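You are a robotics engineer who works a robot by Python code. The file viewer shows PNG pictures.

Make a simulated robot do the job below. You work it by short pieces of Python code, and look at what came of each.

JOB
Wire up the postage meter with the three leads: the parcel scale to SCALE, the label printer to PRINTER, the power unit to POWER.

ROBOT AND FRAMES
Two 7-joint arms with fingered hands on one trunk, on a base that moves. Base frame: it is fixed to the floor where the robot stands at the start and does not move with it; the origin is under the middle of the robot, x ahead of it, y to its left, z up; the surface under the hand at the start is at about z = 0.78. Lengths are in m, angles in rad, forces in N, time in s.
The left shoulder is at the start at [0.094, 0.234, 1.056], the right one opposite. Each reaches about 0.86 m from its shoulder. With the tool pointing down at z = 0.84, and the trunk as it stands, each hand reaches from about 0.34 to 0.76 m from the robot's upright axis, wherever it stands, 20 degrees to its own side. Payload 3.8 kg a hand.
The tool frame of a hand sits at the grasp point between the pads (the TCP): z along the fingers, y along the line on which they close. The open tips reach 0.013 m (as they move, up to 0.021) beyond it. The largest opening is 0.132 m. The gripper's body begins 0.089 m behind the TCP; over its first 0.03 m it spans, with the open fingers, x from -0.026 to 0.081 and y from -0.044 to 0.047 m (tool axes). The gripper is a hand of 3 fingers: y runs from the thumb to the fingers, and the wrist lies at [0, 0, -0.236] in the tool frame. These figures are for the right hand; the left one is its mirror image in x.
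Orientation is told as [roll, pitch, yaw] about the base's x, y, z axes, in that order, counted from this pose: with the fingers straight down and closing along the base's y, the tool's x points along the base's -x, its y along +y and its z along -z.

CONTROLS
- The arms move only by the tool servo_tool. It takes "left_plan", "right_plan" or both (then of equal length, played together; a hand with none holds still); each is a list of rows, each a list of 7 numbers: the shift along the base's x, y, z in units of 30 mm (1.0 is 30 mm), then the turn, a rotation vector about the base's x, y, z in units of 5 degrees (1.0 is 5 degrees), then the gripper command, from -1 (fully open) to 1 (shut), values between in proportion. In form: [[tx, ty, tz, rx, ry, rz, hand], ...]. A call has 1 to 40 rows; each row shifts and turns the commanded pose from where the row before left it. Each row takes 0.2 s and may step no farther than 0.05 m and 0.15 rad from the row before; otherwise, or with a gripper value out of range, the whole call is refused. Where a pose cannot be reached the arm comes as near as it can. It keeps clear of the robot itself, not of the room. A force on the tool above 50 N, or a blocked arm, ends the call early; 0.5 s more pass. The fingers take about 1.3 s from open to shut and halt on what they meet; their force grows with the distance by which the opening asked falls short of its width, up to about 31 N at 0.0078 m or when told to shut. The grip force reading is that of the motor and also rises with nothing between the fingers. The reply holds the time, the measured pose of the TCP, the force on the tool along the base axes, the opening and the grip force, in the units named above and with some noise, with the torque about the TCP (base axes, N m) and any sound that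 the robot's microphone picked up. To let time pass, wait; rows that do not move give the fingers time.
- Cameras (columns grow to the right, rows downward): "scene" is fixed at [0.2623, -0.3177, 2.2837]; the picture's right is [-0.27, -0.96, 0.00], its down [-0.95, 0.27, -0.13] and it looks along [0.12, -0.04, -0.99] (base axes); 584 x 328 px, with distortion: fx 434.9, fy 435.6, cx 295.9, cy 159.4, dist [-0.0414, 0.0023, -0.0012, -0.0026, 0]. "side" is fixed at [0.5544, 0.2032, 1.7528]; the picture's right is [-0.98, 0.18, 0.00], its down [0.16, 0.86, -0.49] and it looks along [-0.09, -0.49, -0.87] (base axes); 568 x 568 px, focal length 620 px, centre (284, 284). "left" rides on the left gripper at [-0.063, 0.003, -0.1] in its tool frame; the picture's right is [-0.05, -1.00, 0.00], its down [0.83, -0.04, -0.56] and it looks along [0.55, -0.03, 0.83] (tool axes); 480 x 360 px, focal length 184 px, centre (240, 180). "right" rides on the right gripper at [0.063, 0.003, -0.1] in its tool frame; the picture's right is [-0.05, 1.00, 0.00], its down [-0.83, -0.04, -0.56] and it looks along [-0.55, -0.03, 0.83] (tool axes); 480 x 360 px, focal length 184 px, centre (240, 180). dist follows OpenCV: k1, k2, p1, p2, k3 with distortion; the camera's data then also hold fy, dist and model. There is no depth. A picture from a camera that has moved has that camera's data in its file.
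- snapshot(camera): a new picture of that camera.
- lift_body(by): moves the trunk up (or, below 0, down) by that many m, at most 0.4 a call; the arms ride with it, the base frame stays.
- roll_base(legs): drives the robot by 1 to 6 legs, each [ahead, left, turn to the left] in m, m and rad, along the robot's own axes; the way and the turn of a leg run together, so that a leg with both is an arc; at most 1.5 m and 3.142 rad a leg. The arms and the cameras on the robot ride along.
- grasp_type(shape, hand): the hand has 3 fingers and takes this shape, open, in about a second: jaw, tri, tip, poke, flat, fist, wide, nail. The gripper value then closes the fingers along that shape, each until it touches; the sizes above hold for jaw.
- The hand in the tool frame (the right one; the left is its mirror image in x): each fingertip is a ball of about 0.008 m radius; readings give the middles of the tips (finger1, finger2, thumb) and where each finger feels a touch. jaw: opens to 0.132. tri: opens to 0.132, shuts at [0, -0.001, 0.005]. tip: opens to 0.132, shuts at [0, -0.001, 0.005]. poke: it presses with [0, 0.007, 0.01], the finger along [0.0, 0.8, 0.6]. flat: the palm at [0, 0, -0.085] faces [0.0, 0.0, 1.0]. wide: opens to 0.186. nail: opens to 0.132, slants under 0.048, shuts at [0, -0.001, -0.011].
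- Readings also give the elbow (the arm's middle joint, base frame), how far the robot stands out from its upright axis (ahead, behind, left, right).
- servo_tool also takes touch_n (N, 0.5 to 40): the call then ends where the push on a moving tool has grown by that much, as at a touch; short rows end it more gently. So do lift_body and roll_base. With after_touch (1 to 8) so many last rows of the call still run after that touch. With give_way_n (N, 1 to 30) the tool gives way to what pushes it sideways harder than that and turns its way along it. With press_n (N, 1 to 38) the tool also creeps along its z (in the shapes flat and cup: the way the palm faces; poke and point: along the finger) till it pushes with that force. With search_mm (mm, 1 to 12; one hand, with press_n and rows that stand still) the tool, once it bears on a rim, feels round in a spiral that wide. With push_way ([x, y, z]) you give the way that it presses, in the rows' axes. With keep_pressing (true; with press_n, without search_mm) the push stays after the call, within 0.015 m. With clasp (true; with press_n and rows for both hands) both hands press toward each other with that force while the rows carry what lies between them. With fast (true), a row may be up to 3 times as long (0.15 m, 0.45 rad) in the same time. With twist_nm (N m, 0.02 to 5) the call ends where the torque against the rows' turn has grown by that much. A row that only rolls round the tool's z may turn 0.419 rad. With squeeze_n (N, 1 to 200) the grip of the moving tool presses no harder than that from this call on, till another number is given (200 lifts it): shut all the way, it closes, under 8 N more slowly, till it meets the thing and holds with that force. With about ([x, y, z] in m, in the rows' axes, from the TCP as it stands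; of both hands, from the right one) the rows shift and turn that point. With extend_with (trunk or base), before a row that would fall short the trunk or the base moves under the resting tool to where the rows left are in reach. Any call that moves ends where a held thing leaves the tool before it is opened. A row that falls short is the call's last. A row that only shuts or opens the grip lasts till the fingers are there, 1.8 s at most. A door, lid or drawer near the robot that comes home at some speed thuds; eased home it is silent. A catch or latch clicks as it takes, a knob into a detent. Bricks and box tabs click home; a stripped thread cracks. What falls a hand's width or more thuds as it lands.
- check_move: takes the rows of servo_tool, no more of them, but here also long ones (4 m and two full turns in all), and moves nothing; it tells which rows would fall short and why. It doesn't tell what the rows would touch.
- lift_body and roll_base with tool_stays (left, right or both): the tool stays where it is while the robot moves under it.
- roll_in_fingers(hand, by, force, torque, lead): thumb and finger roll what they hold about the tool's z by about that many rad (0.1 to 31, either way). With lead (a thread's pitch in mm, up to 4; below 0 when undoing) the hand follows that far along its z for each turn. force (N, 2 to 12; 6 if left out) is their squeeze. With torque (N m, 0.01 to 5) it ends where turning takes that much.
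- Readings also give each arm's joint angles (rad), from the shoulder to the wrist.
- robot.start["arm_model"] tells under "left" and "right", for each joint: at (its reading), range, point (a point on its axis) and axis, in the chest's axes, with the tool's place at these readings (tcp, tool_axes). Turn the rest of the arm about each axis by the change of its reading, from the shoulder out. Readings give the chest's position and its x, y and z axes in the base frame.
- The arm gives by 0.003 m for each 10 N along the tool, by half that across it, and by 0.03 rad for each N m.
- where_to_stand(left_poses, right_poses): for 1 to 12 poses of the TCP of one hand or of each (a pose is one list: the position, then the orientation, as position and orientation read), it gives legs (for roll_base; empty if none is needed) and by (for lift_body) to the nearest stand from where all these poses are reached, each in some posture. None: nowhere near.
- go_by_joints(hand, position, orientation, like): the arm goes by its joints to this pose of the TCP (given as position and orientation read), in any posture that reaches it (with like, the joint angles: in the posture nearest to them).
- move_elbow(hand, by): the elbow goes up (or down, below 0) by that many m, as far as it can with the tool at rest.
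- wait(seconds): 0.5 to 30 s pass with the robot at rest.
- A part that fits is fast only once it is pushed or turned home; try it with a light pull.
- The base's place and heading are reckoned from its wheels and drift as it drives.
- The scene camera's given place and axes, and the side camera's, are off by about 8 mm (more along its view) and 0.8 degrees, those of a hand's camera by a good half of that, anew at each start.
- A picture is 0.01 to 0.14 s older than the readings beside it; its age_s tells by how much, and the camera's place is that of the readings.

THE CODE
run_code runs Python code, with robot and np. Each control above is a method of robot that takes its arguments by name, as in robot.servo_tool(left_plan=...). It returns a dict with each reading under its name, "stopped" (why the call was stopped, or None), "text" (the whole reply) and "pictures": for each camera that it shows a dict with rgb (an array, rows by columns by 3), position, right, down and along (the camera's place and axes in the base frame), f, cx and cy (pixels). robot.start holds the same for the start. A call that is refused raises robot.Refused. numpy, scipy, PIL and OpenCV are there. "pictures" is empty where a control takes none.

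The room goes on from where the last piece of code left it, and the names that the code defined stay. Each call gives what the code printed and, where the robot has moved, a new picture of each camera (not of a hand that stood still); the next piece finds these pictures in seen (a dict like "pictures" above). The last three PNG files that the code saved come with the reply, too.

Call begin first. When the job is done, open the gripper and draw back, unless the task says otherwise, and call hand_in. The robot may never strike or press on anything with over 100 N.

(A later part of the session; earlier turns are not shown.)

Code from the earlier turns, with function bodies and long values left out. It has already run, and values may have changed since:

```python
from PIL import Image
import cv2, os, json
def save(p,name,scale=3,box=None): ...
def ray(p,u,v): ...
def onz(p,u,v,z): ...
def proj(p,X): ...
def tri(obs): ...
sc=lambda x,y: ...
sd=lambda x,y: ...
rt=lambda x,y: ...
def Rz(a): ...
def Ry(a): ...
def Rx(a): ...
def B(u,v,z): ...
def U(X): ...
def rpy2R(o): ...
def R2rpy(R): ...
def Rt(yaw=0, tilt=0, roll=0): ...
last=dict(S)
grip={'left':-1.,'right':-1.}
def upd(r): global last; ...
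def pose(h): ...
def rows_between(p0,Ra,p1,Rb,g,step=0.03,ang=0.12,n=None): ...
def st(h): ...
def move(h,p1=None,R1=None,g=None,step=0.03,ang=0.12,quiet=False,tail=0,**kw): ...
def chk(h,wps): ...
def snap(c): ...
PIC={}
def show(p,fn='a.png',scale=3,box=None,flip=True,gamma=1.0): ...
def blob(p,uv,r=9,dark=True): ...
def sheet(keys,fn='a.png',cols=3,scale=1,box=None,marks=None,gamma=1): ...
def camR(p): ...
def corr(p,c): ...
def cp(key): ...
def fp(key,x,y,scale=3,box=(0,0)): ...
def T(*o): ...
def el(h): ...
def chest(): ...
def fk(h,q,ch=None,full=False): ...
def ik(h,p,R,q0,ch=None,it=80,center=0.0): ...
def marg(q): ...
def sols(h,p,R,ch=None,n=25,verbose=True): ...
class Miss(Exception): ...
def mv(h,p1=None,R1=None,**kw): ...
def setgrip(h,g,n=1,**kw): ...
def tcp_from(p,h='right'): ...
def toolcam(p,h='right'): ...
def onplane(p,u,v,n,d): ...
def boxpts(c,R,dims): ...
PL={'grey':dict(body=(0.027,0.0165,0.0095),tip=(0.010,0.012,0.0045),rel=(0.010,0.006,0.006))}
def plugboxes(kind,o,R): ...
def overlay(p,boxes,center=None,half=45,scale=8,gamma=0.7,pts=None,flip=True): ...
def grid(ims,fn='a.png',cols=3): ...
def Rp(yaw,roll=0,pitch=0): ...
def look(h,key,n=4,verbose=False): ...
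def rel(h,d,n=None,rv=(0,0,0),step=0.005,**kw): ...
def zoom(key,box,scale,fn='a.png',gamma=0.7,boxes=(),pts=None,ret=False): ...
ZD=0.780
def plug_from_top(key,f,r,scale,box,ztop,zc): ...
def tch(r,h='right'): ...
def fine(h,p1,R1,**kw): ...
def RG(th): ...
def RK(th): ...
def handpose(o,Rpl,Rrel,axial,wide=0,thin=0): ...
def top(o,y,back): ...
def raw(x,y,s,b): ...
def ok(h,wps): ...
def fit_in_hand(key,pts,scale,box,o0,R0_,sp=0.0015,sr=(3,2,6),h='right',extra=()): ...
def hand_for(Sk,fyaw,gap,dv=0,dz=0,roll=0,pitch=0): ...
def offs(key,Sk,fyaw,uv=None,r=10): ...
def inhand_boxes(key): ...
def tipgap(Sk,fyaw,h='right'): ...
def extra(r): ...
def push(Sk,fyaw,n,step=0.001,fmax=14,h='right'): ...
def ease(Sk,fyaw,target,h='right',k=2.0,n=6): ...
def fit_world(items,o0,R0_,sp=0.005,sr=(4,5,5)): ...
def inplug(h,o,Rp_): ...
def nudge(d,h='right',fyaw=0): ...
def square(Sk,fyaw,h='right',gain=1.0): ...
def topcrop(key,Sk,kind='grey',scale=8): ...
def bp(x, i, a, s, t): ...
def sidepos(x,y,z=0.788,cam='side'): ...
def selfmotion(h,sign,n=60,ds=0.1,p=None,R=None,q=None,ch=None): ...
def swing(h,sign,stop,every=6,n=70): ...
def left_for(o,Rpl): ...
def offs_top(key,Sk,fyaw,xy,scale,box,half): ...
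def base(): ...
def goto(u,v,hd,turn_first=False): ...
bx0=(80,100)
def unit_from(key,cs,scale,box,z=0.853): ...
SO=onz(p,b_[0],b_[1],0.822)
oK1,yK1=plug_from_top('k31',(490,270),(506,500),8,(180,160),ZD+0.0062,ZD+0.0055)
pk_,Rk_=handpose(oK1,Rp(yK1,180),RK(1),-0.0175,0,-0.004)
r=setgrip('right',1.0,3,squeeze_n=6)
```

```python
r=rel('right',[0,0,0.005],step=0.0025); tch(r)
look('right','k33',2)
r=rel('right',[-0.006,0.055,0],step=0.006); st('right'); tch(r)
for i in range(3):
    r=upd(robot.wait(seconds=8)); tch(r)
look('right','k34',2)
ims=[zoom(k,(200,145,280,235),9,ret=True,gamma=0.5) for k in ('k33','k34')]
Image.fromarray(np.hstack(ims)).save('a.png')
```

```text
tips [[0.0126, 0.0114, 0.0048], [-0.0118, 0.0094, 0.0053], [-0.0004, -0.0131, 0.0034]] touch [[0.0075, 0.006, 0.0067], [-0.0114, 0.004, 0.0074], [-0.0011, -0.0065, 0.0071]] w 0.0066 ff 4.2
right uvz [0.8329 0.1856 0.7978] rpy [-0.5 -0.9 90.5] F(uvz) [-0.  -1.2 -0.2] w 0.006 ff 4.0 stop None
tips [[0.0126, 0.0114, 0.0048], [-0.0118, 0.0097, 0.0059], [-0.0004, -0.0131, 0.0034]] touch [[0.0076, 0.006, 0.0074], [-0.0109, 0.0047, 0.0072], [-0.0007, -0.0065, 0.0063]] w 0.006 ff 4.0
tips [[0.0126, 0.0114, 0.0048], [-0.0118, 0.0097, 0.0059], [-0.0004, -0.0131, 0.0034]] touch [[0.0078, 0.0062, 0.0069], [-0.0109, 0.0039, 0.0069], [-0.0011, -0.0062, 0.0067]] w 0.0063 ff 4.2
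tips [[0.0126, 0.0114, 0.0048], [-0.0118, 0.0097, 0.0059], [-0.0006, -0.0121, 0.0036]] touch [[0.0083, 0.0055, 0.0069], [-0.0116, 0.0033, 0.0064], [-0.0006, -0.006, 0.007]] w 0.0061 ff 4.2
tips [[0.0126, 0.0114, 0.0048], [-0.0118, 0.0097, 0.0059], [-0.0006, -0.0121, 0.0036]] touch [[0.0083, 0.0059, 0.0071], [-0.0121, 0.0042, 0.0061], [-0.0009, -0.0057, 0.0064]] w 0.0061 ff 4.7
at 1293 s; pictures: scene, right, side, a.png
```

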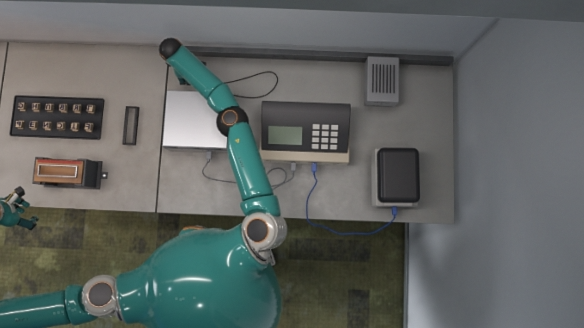

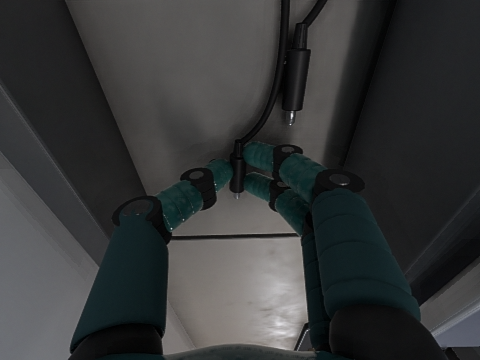

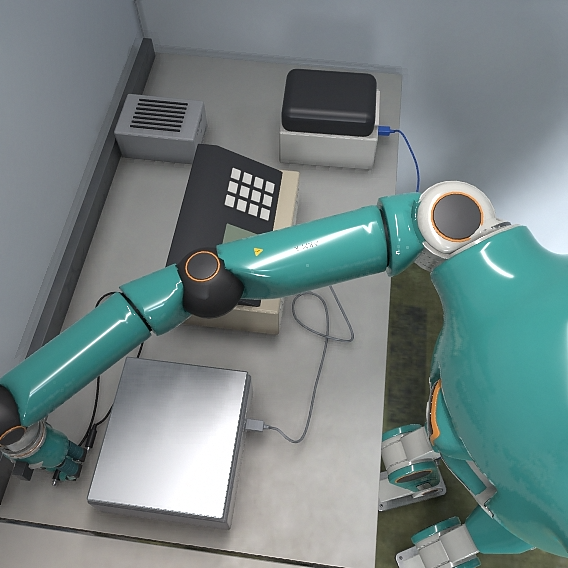

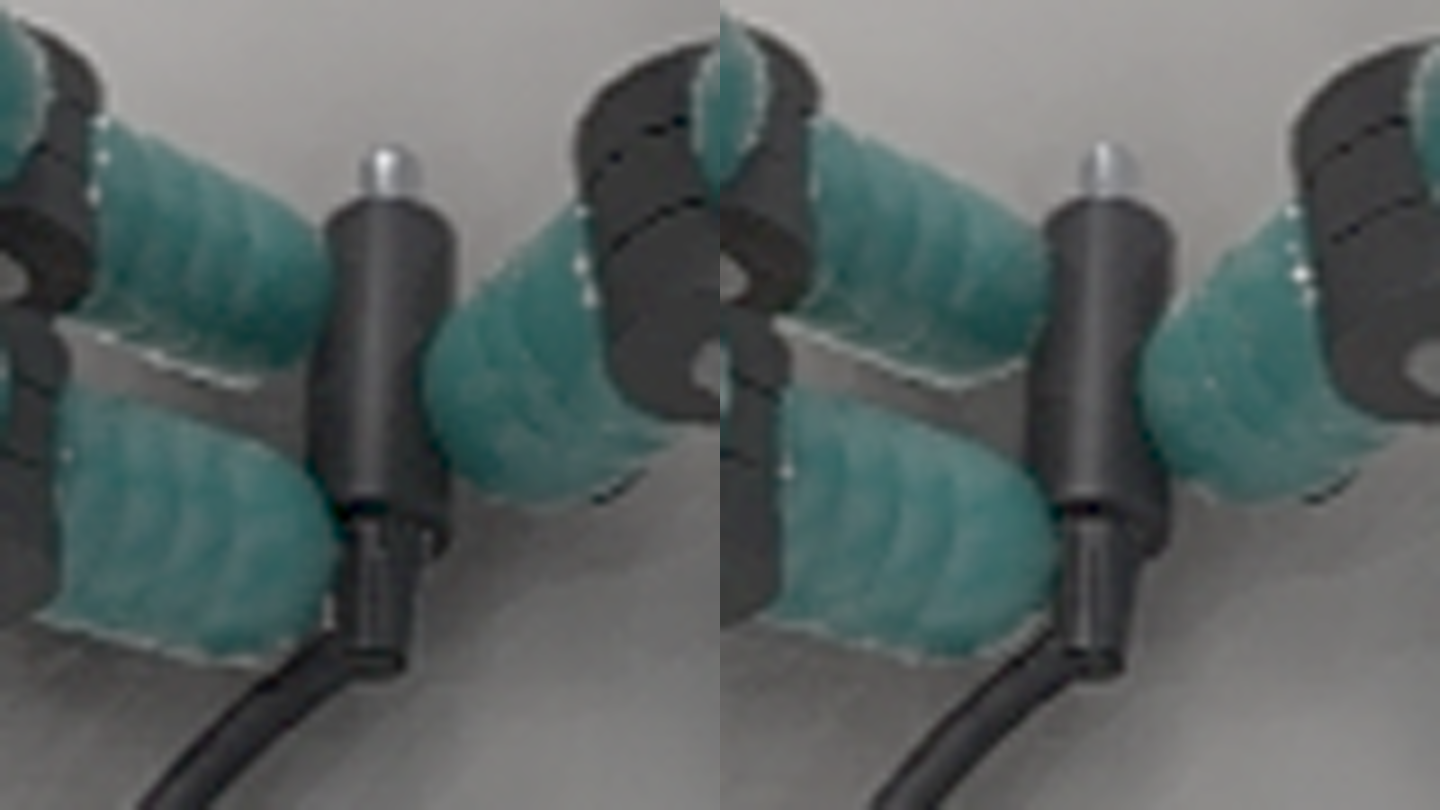

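```python
t,R=PIC['k32']['tcp']; INH={'o':R.T@(oK1-t),'R':R.T@Rp(yK1,180),'kind':'black'}; print(INH)
pts=[((0,0,0),(388,232)),((-0.0272,0,0),(380,535)),((-0.0372,0,0),(373,660)),((0.0065,0,0),(388,168))]
o,R=fit_in_hand('k34',pts,9,(200,145),INH['o'],INH['R'],sp=0.001,sr=(1,1.5,6)); INH.update(o=o,R=R); print(INH)
zoom('k34',(200,145,280,235),9,'a.png',gamma=0.5,boxes=inhand_boxes('k34'))
r=rel('right',[0,0,0.04],step=0.006); tch(r)
mv('right',B(0.828,0.15,0.90),Rt(88,0,-3),step=0.01)
mv('right',B(0.815,0.02,0.95),Rt(65,4,-6),step=0.012,ang=0.05)
mv('right',B(0.79,-0.12,0.97),Rt(35,8,-5),step=0.012,ang=0.05); tch(last); el('right')
```

```text
{'o': array([-0.0167,  0.0005,  0.0092]), 'R': array([[-0.9998,  0.0022,  0.0172],
       [-0.0022, -1.    , -0.0004],
       [ 0.0172, -0.0005,  0.9999]]), 'kind': 'black'}
do [-0.0006 -0.0019 -0.0007] dr [-0.   0.7  4.4] res [ 0.2 -0.   0.2  0.3 -0.2 -0.2 -0.  -0.2]
{'o': array([-0.0173, -0.0013,  0.0085]), 'R': array([[-0.9968,  0.0797,  0.0053],
       [-0.0797, -0.9968, -0.0011],
       [ 0.0052, -0.0015,  1.    ]]), 'kind': 'black'}
tips [[0.0126, 0.0114, 0.0048], [-0.0118, 0.0097, 0.0059], [-0.0006, -0.0121, 0.0036]] touch [[0.0075, 0.0057, 0.0075], [-0.0111, 0.0045, 0.0068], [-0.0011, -0.0055, 0.0075]] w 0.0061 ff 4.9
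right uvz [0.8256 0.1488 0.8988] rpy [-2.9  0.1 87.8] F(uvz) [-0.5  0.5  0.1] w 0.0061 ff 4.3 stop None
right uvz [0.8147 0.0209 0.9498] rpy [-5.8 -3.8 65.1] F(uvz) [-0.6  0.1  0. ] w 0.0069 ff 4.0 stop None
right uvz [ 0.7914 -0.1203  0.9708] rpy [-5.1 -8.3 35.1] F(uvz) [-0.5 -0.1 -0.8] w 0.0057 ff 3.8 stop None
tips [[0.0116, 0.0106, 0.0048], [-0.0122, 0.01, 0.0062], [-0.0006, -0.0121, 0.0036]] touch [[0.0084, 0.0066, 0.0062], [-0.0106, 0.0038, 0.007], [-0.0007, -0.0062, 0.0078]] w 0.0057 ff 3.8
right elbow [ 0.544  -0.3341  1.1608] [1.922, 1.681, -1.244, 1.662, 1.696, -1.576, -1.299]
at 1303 s; pictures: scene, right, side, a.png
```

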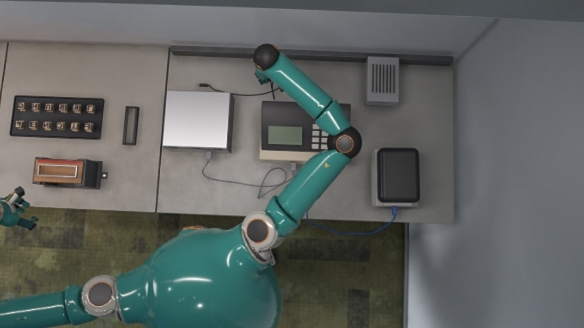

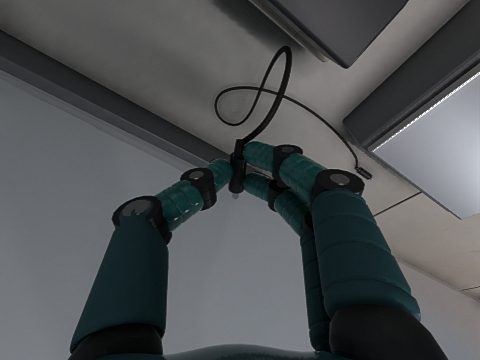

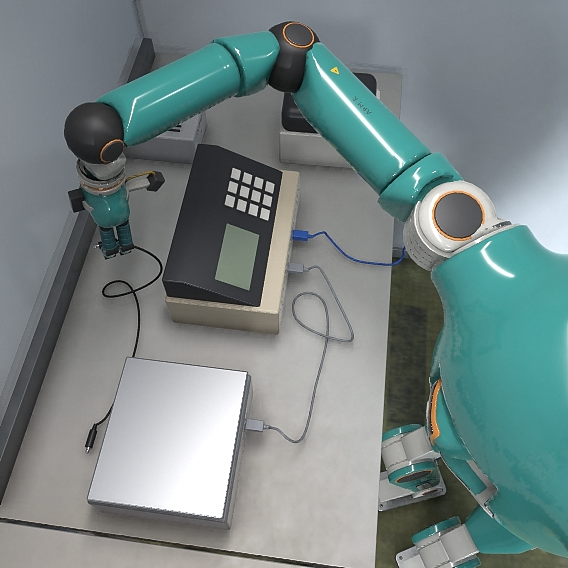

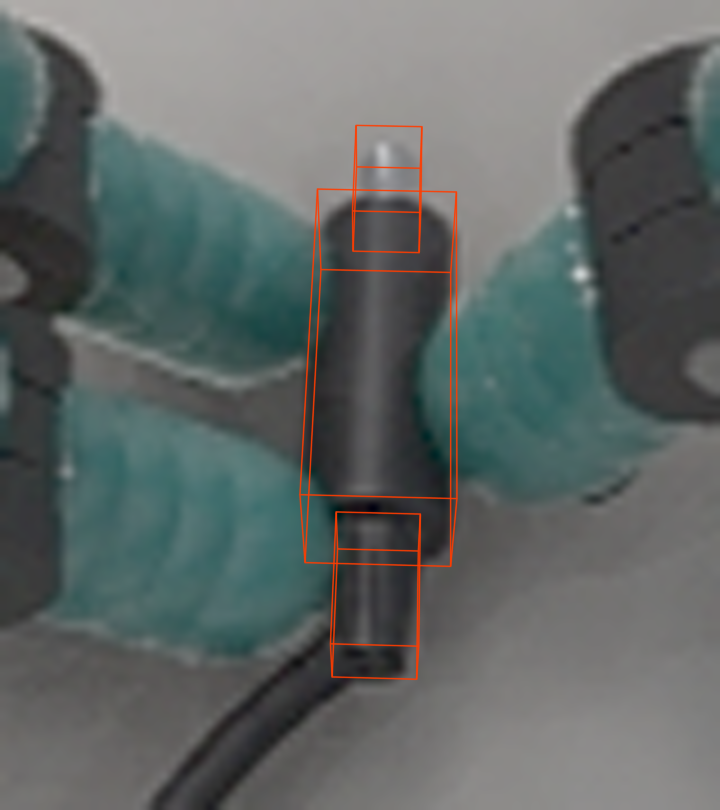

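```python
u0,v0,h0=base(); h=np.radians(h0); du,dv=0.129-u0,-0.02-v0
legs=[[float(du*np.cos(h)+dv*np.sin(h)),float(-du*np.sin(h)+dv*np.cos(h)),0.0],[0,0,float(np.radians(0-h0))]]
mv('right',B(0.78,-0.16,0.97),Rt(20,10,-2),step=0.012,ang=0.05)
r=upd(robot.roll_base(legs=legs,tool_stays='right')); extra(r); print(np.round(base(),3),r['stopped']); st('right'); tch(r); el('right'); st('left')
wps=[(B(0.77,-0.30,0.975),Rt(5,12)),(B(0.73,-0.42,0.975),Rt(0,10)),(B(0.60,-0.42,0.975),Rt(0,3))]
print(ok('right',wps))
```

```text
right uvz [ 0.7797 -0.1606  0.9706] rpy [-1.9 -9.9 20. ] F(uvz) [-0.  -0.5 -0.6] w 0.0059 ff 4.4 stop None
  >> ['stops so far: 1']
[ 0.131 -0.016  0.582] None
right uvz [ 0.7806 -0.1525  0.9704] rpy [-2.1 -9.9 20.3] F(uvz) [ 0.1 -0.4 -0.4] w 0.0059 ff 4.1 stop None
tips [[0.0116, 0.0106, 0.0048], [-0.0122, 0.01, 0.0062], [-0.0006, -0.0121, 0.0036]] touch [[0.0081, 0.0059, 0.0074], [-0.0118, 0.0037, 0.0073], [-0.0005, -0.0057, 0.0065]] w 0.0059 ff 4.1
right elbow [ 0.517  -0.3532  1.1423] [2.1, 0.89, -1.237, 1.215, 1.588, -1.616, -1.115]
left uvz [0.5181 0.3678 1.0395] rpy [  0.3   0.2 -64.4] F(uvz) [-0.3  1.  -0.5] w 0.0295 ff 0.1 stop None
every row is in reach
at 1310 s; pictures: scene, right, left, side
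```

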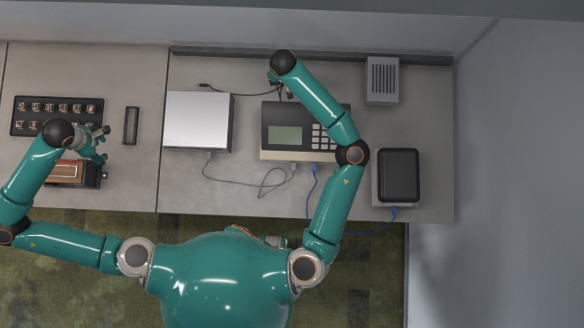

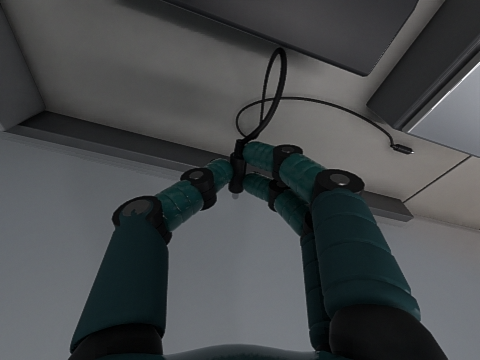

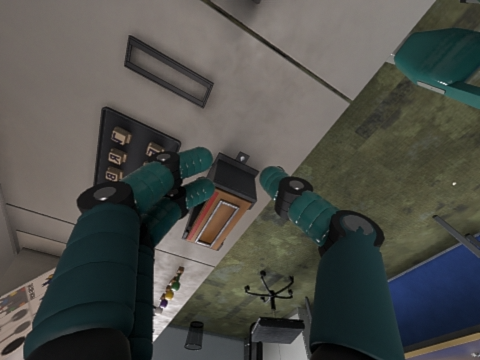

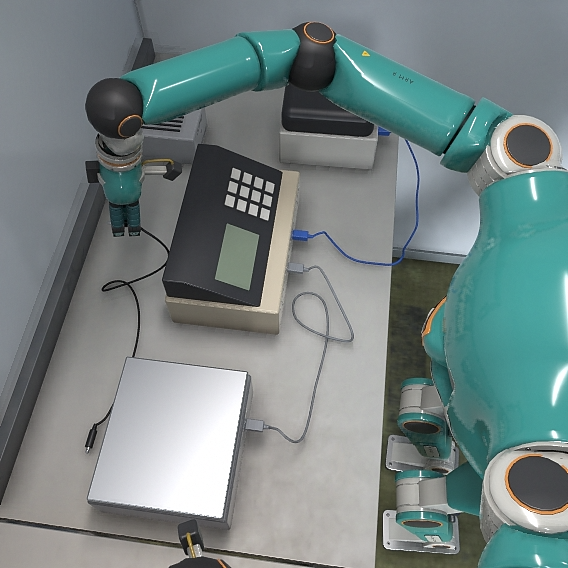

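```python
for p_,R_ in [(B(0.775,-0.30,0.96),Rt(5,12)),(B(0.745,-0.44,0.96),Rt(0,10)),(B(0.68,-0.46,0.96),Rt(0,6))]:
    mv('right',p_,R_,step=0.012,ang=0.05)
tch(last); el('right')
```

```text
right uvz [ 0.777  -0.3001  0.9607] rpy [  0.2 -11.9   4.9] F(uvz) [ 0.2 -0.2 -0.2] w 0.0068 ff 4.3 stop None
right uvz [ 0.7443 -0.4401  0.9589] rpy [  0.1 -10.3   0.1] F(uvz) [-0.2  0.4 -0.3] w 0.007 ff 4.3 stop None
right uvz [ 0.6814 -0.4609  0.9604] rpy [-0.1 -5.8 -0. ] F(uvz) [-0.1  0.5  0.6] w 0.007 ff 4.4 stop None
tips [[0.0116, 0.0106, 0.0048], [-0.0121, 0.0101, 0.0051], [0.0002, -0.0124, 0.0039]] touch [[0.0085, 0.0057, 0.0069], [-0.011, 0.003, 0.0071], [-0.0014, -0.0061, 0.006]] w 0.007 ff 4.4
right elbow [ 0.3685 -0.5282  1.1465] [1.833, 1.609, -1.169, 1.471, 1.726, -1.614, -1.241]
at 1318 s; pictures: scene, right, side
```

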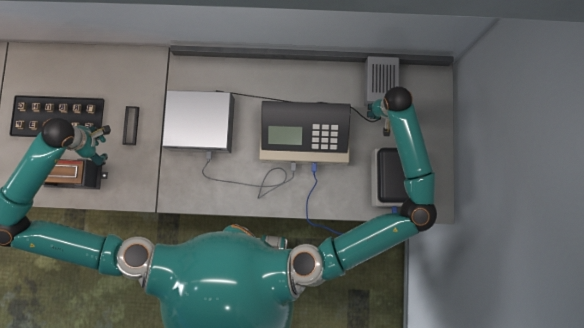

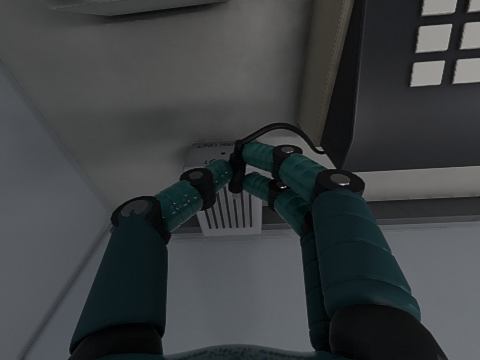

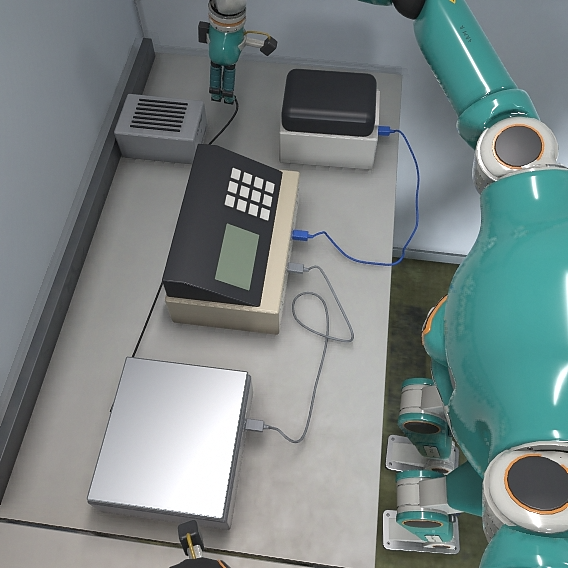

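```python
r=move('right',B(0.57,-0.445,0.965),Rt(0,2),step=0.006,touch_n=2.5); tch(last); el('right')
s=snap('side'); c=snap('scene')
a=cv2.resize(s['rgb'][270:400,90:220],None,fx=6,fy=6,interpolation=cv2.INTER_CUBIC)
b=cv2.resize(c['rgb'][60:138,210:288],None,fx=10,fy=10,interpolation=cv2.INTER_CUBIC)
Image.fromarray(np.hstack([a,b])).save('a.png')
```

```text
right uvz [ 0.5695 -0.4437  0.9654] rpy [-0.3 -2.2 -0.2] F(uvz) [-0.7  0.8 -0.8] w 0.007 ff 4.3 stop None
tips [[0.0116, 0.0106, 0.0048], [-0.0121, 0.0101, 0.0051], [0.0002, -0.0124, 0.0039]] touch [[0.0085, 0.0054, 0.0071], [-0.0109, 0.0031, 0.0067], [-0.0015, -0.0057, 0.0057]] w 0.007 ff 4.3
right elbow [ 0.2842 -0.5505  1.1731] [1.765, 1.894, -1.122, 1.892, 1.862, -1.604, -1.091]
at 1323 s; pictures: scene, right, side, a.png
```

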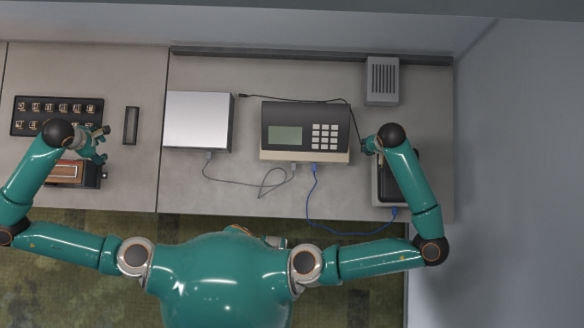

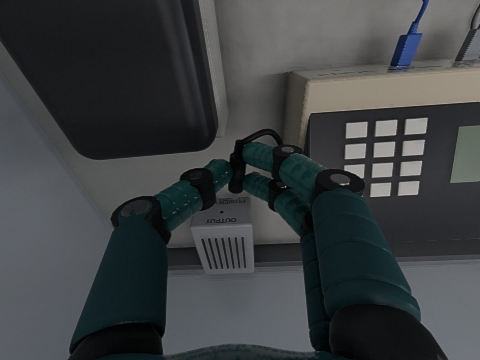

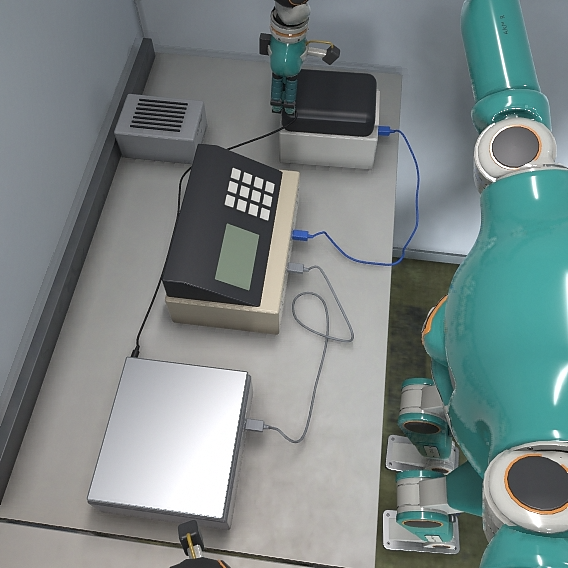

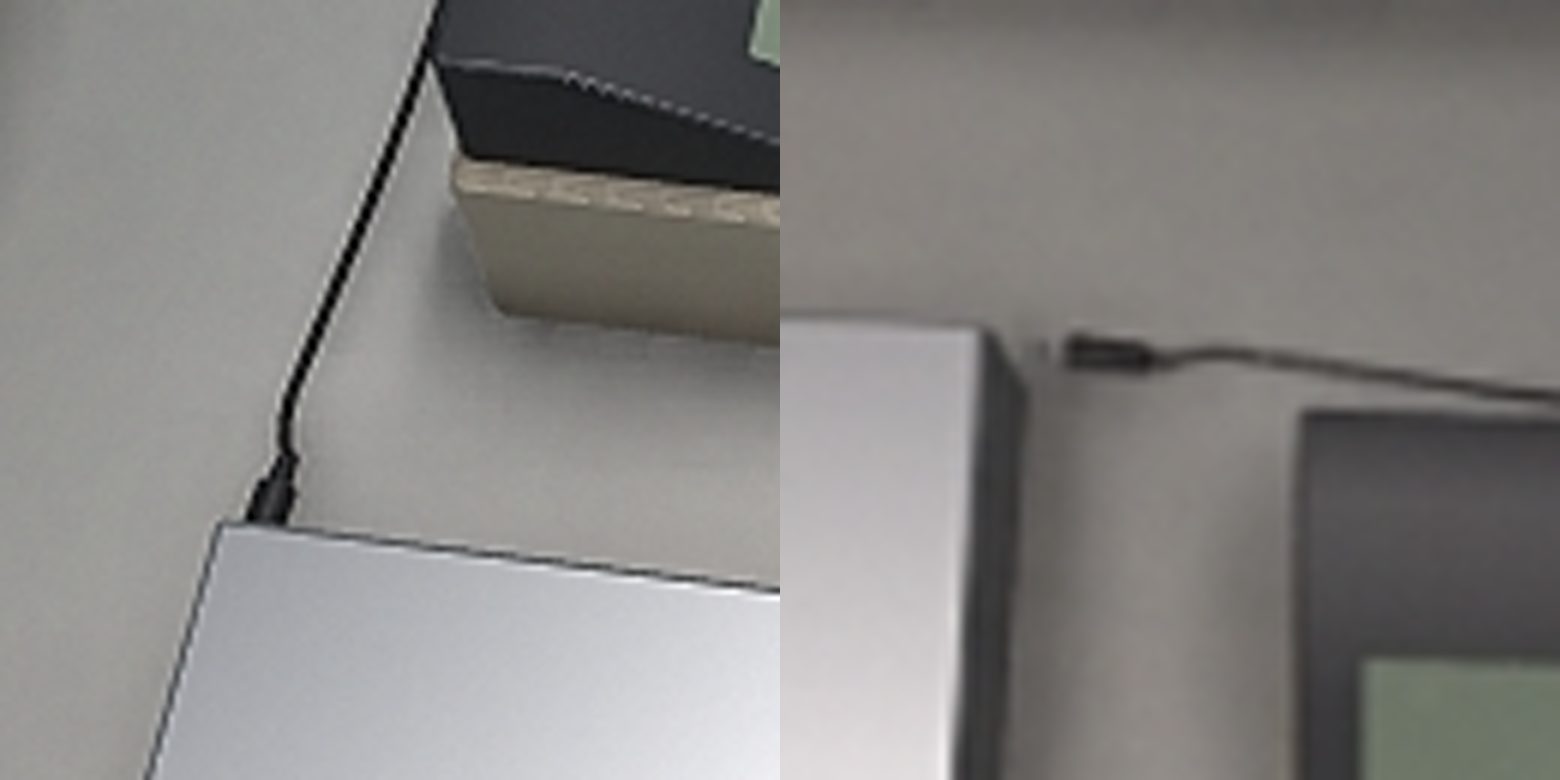

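```python
r=move('right',B(0.557,-0.444,0.965),Rt(0,2),step=0.004,touch_n=2.5)
mv('right',B(0.69,-0.48,0.96),Rt(3,3),step=0.012)
r=move('right',B(0.695,-0.484,0.90),Rt(5,1),step=0.01,touch_n=3); tch(last); el('right')
look('right','q0',3)
zoom('q0',(110,80,370,300),4,'a.png',gamma=0.55,pts=[SO])
```

```text
right uvz [ 0.5565 -0.4451  0.9628] rpy [ 0.3 -1.7  0.2] F(uvz) [ 0.5 -1.  -0.4] w 0.007 ff 4.5 stop None
right uvz [ 0.6932 -0.4784  0.9614] rpy [-0.3 -3.1  2.8] F(uvz) [-0.6  0.3  0. ] w 0.007 ff 4.2 stop None
  OFF by 0.0038 0.008
right uvz [ 0.6924 -0.4849  0.8997] rpy [ 0.1 -1.   5.3] F(uvz) [ 0.9 -0.1 -0.3] w 0.007 ff 4.3 stop None
tips [[0.0116, 0.0106, 0.0048], [-0.0118, 0.01, 0.0051], [0.0002, -0.0124, 0.0039]] touch [[0.0084, 0.0058, 0.0069], [-0.0109, 0.0029, 0.007], [-0.0012, -0.0061, 0.0063]] w 0.007 ff 4.3
right elbow [ 0.3908 -0.5199  1.1252] [1.763, 1.531, -1.22, 1.311, 1.724, -1.58, -1.445]
at 1332 s; pictures: scene, right, side, a.png
```

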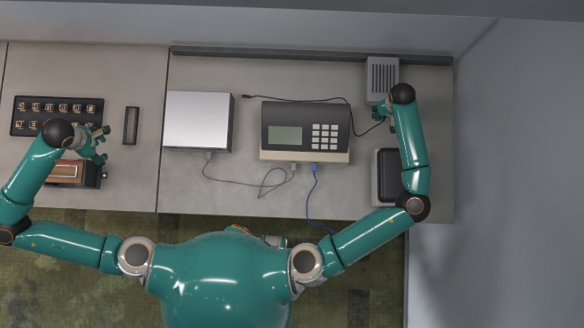

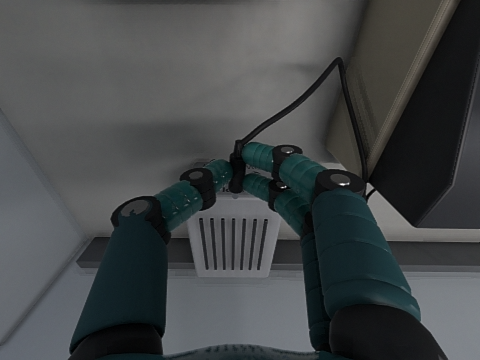

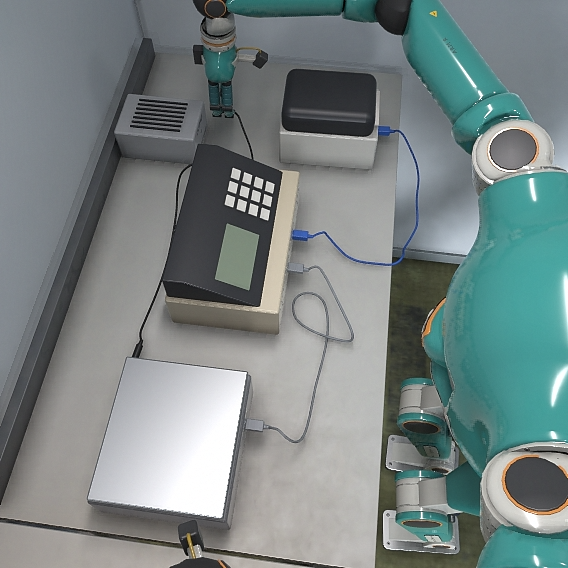

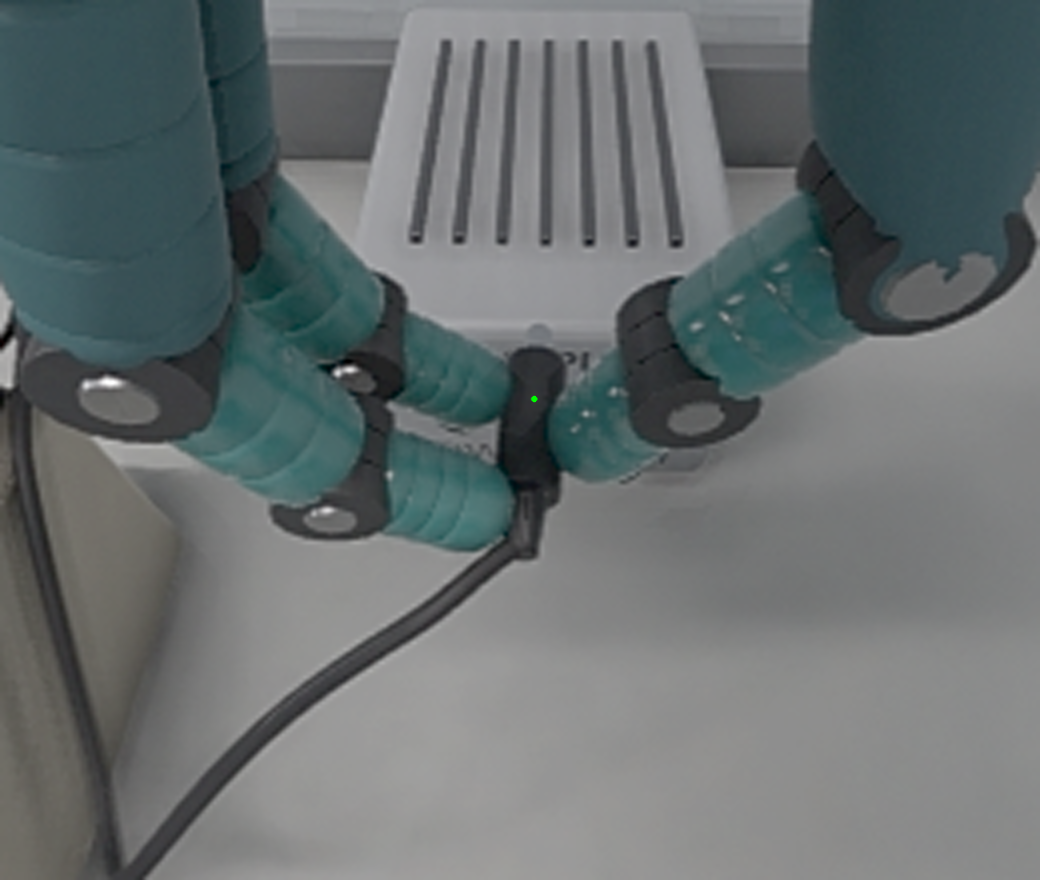

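```python
A_=onz(*fp('q0',415,238,4,(110,80)),0.855); B_=onz(*fp('q0',677,241,4,(110,80)),0.855); d=U(A_-B_); print('vent yaw',np.degrees(np.arctan2(d[1],d[0]))-90)
A_=onz(*fp('q0',546,238,4,(110,80)),0.855); B_=onz(*fp('q0',549,43,4,(110,80)),0.855); d=U(B_-A_); print('vent yaw',np.degrees(np.arctan2(d[1],d[0])),U(A_))
FO=1.0
p_,R_=hand_for(SO,FO,0.025,pitch=0); print(U(p_))
r=move('right',p_,R_,step=0.008,touch_n=3); tch(last)
look('right','q1',4)
zoom('q1',(200,125,280,235),9,'a.png',gamma=0.5,boxes=inhand_boxes('q1'),pts=[SO])
```

```text
vent yaw 1.1161377390788942
vent yaw 0.721142208741508 [ 0.7812 -0.4859  0.855 ]
[ 0.6976 -0.4849  0.8304]
right uvz [ 0.6982 -0.4865  0.8292] rpy [ 0.2 -0.7  5.2] F(uvz) [ 1.  -0.7 -0.9] w 0.0071 ff 4.0 stop None
tips [[0.0116, 0.0106, 0.0048], [-0.0118, 0.01, 0.0051], [0.0002, -0.0124, 0.0039]] touch [[0.0074, 0.006, 0.0066], [-0.0115, 0.0022, 0.0073], [-0.0012, -0.0062, 0.0067]] w 0.0071 ff 4.0
at 1337 s; pictures: scene, right, side, a.png
```

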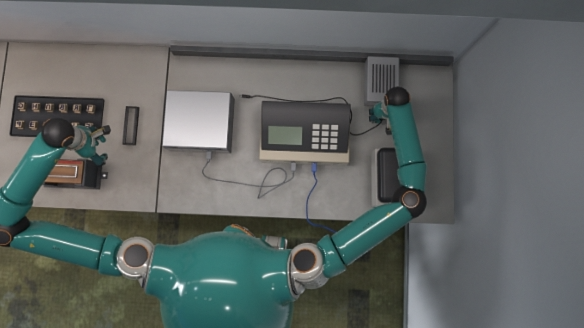

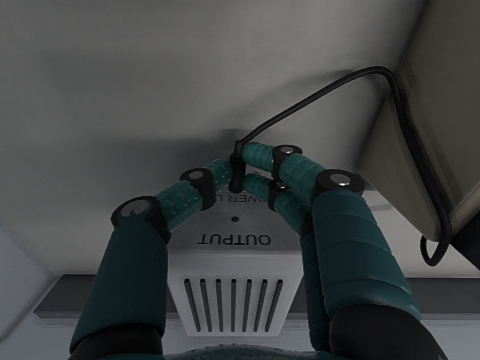

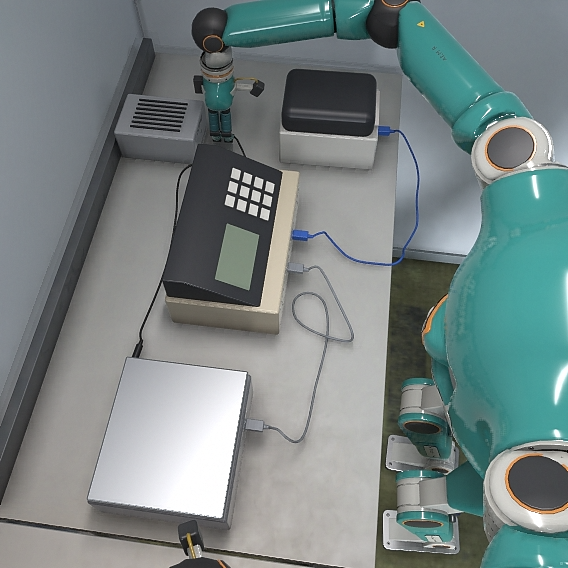

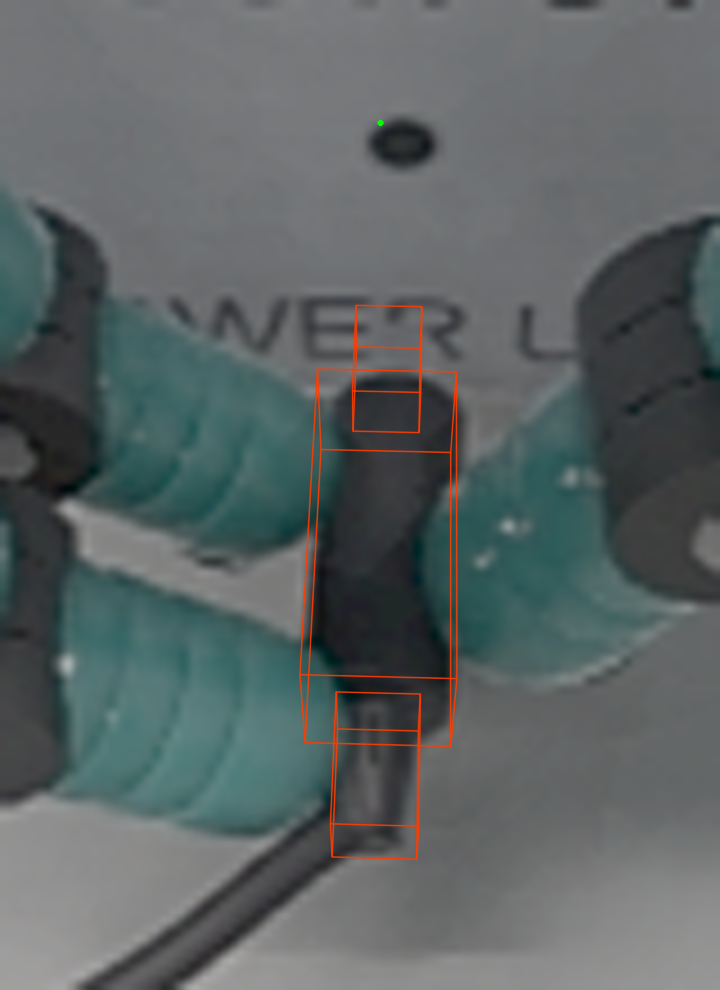

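```python
pts=[((0,0,0),(397,411)),((-0.0272,0,0),(381,712)),((-0.0372,0,0),(369,835)),((0.0065,0,0),(404,347))]
o,R=fit_in_hand('q1',pts,9,(200,125),INH['o'],INH['R'],sp=0.001,sr=(1,1.5,6)); INH.update(o=o,R=R); print(INH)
p=cp('q1'); b_=blob(p,raw(403,143,9,(200,125)),7); So=onz(p,b_[0],b_[1],0.822); print(U(So))
p_,R_=hand_for(So,FO,0.010)
mv('right',p_,R_,step=0.004,ang=0.03,touch_n=3); tch(last)
look('right','q2',4)
p=cp('q2'); b2=blob(p,proj(p,So)[0],7); print(b2, U(onz(p,b2[0],b2[1],0.822)))
d=offs('q2',So,FO,uv=b2[:2])
zoom('q2',(200,125,280,235),9,'a.png',gamma=0.5,boxes=inhand_boxes('q2'),pts=[So])
```

```text
do [-0.0002 -0.001   0.    ] dr [ 0. -0.  2.] res [-0.2  0.1  0.2  0.4 -0.1 -0.3  0.2 -0.1]
{'o': array([-0.0175, -0.0023,  0.0085]), 'R': array([[-0.9935,  0.1139,  0.0055],
       [-0.1139, -0.9935, -0.0011],
       [ 0.0054, -0.0017,  1.    ]]), 'kind': 'black'}
[ 0.7463 -0.4861  0.822 ]
right uvz [ 0.7083 -0.4875  0.8321] rpy [-0.2 -0.1  7.9] F(uvz) [-0.  -0.2 -0.5] w 0.0071 ff 3.9 stop None
tips [[0.0116, 0.0106, 0.0048], [-0.0118, 0.01, 0.0051], [0.0002, -0.0124, 0.0039]] touch [[0.008, 0.0063, 0.0067], [-0.0109, 0.0033, 0.0073], [-0.0008, -0.0058, 0.007]] w 0.0071 ff 3.9
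(np.float64(233.99936513605198), np.float64(209.0646653345617), np.float64(33.75306092441484)) [ 0.7467 -0.4861  0.822 ]
socket seen [ 0.7463 -0.4861  0.8225] socket-tip (gap,left,up) mm [11.  -0.3 -0.5] plug rpy [-0.3  0.2  0.4]
at 1341 s; pictures: scene, right, side, a.png
```

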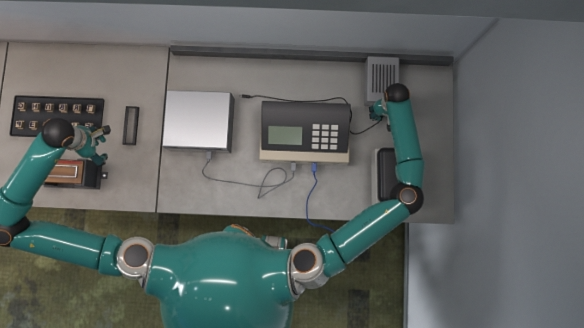

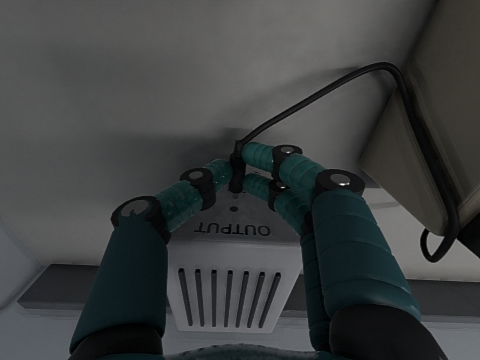

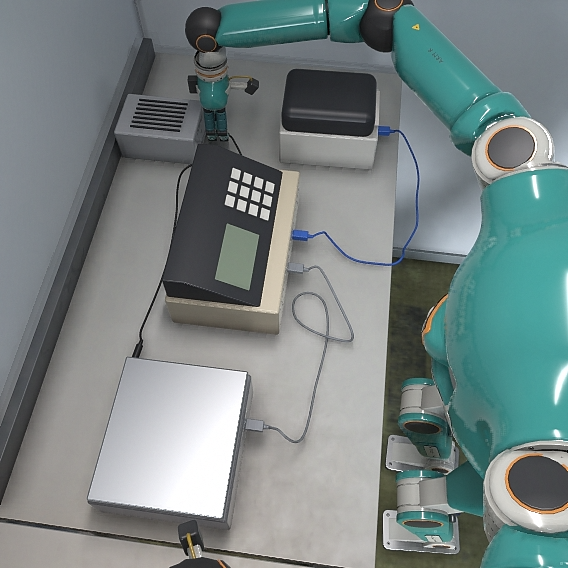

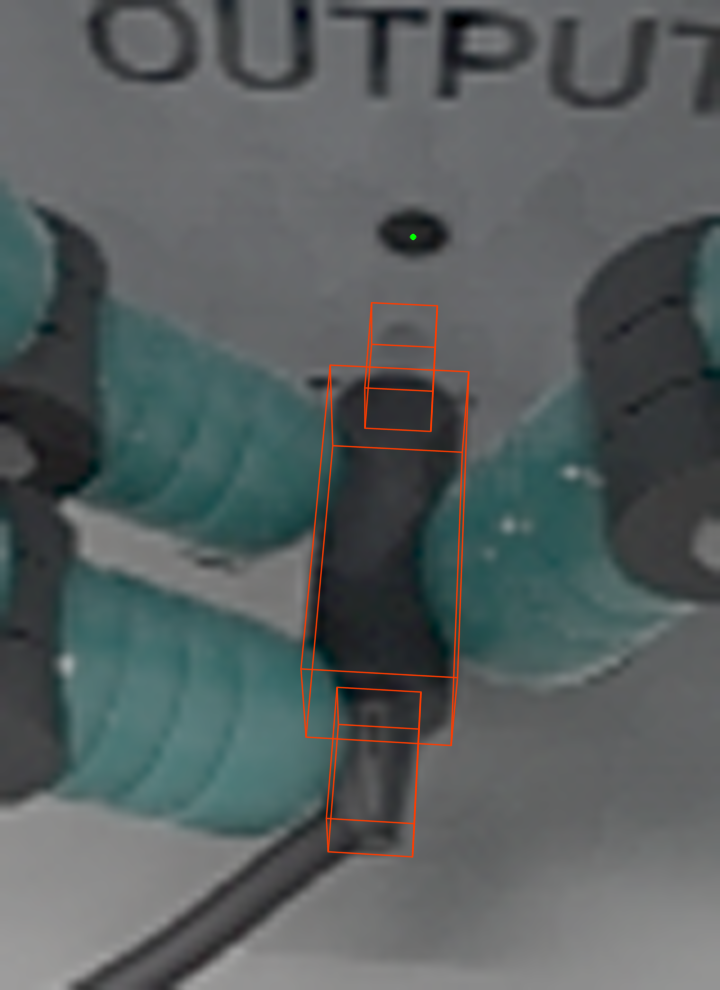

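```python
nudge([3,-0.2,-0.3],fyaw=FO); tipgap(So,FO)
r=push(So,FO,3,step=0.002,fmax=2)
look('right','q3',4); tipgap(So,FO)
a=zoom('q3',(220,135,270,195),14,ret=True,gamma=0.45,boxes=inhand_boxes('q3'),pts=[So]); b=zoom('q3',(220,135,270,195),14,ret=True,gamma=0.45)
Image.fromarray(np.hstack([a,b])).save('a.png')
```

```text
>> ['stops so far: 1']
  tip in socket frame mm (depth,left,up) [-7.4 -0.4 -0.5] F [-0.1 -0.3  0.3] T [0.02 0.02 0.01]
  tip in socket frame mm (depth,left,up) [-5.8  1.4 -0. ] F [0.1 0.  0.1] T [-0.01 -0.02 -0.03]
  >> ['stops so far: 1']
  tip in socket frame mm (depth,left,up) [-3.   0.9 -1.8] F [ 0.  -0.  -0.2] T [-0.01 -0.   -0.02]
  >> ['stops so far: 1']
  tip in socket frame mm (depth,left,up) [-1.7  0.4  1.5] F [ 0.4 -0.1 -0.1] T [-0.01  0.02  0.01]
  >> ['stops so far: 1']
  tip in socket frame mm (depth,left,up) [-1.5  0.9  0.8] F [-0.3  0.3 -0.4] T [-0.04 -0.01  0.01]
at 1346 s; pictures: scene, right, side, a.png
```

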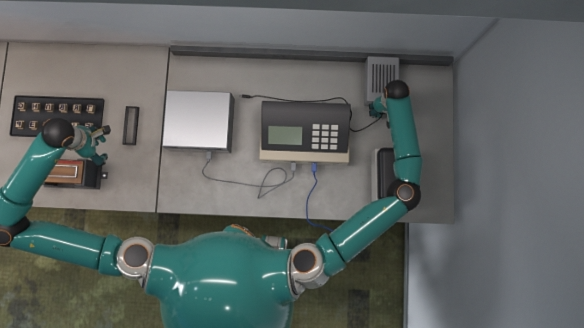

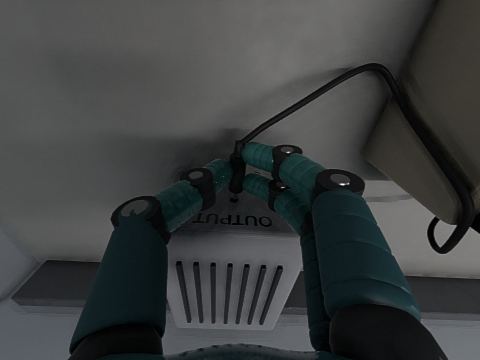

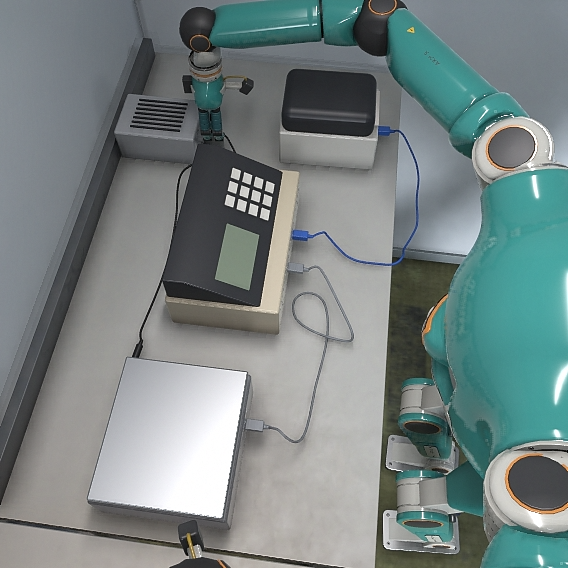

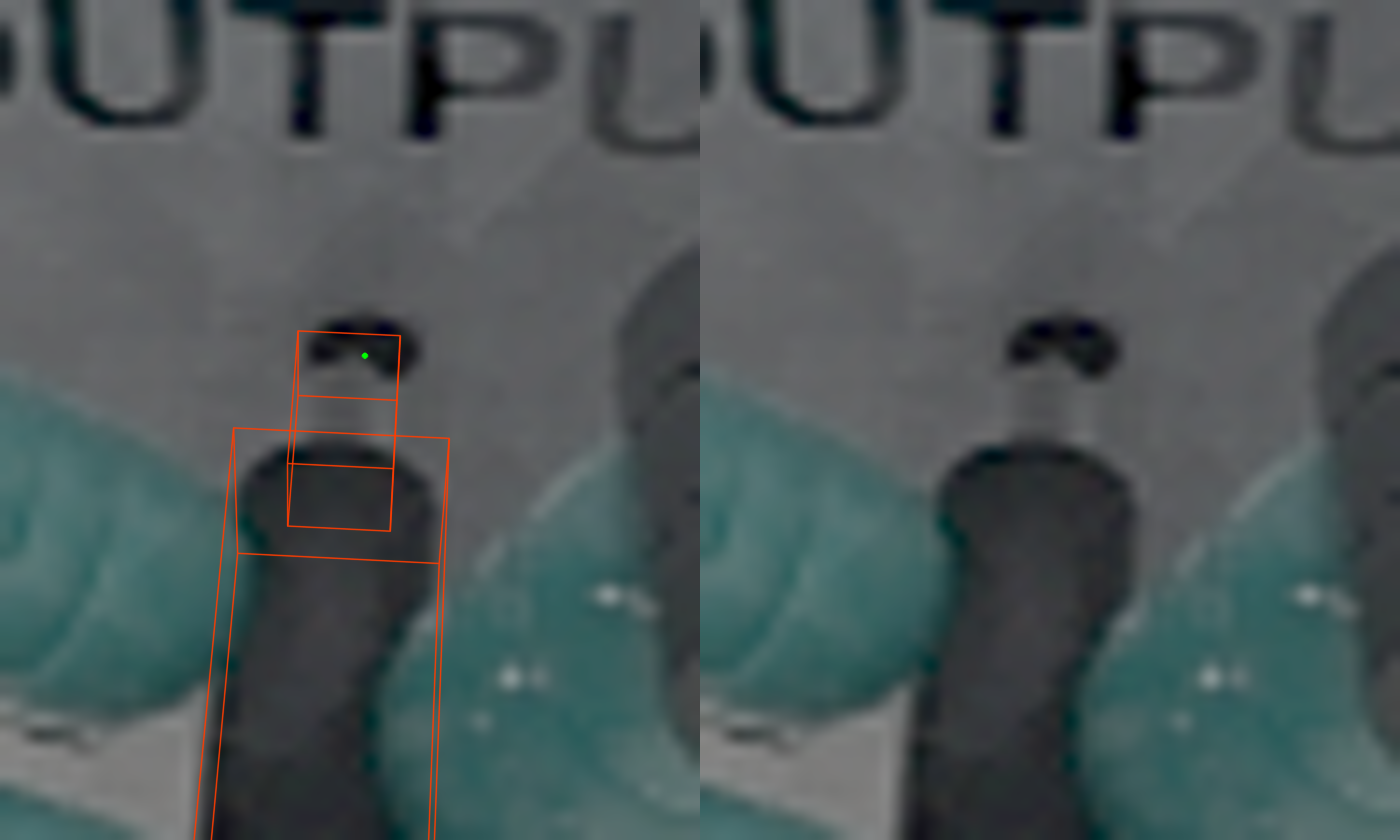

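```python
import inspect
print(INH, So, FO)
st('right')
```

```text
{'o': array([-0.0175, -0.0023,  0.0085]), 'R': array([[-0.9935,  0.1139,  0.0055],
       [-0.1139, -0.9935, -0.0011],
       [ 0.0054, -0.0017,  1.    ]]), 'kind': 'black'} [ 0.5596 -0.6929  0.822 ] 1.0
right uvz [ 0.7182 -0.4855  0.8313] rpy [-0.2 -0.1  7.9] F(uvz) [-0.3  0.3 -0.4] w 0.0071 ff 4.1 stop None
at 1346 s; pictures: none, as the robot has not moved
```

```python
nudge([0,-0.9,-0.3],fyaw=FO)
look('right','q4'); offs('q4',So,FO); tipgap(So,FO)
p=cp('q4'); c=proj(p,So)[0]; print(c)
zoom('q4',(int(c[0])-40,int(c[1])-30,int(c[0])+40,int(c[1])+50),10,'a.png')
```

```text
>> ['stops so far: 1']
socket seen [ 0.7463 -0.4857  0.8239] socket-tip (gap,left,up) mm [0.6 0.2 1.2] plug rpy [-0.3  0.2  0.4]
  tip in socket frame mm (depth,left,up) [-0.6  0.2  0.6] F [-0.1  0.3  0.2] T [ 0.02 -0.    0.01]
[234.8896 198.8683]
at 1349 s; pictures: scene, side, a.png
```

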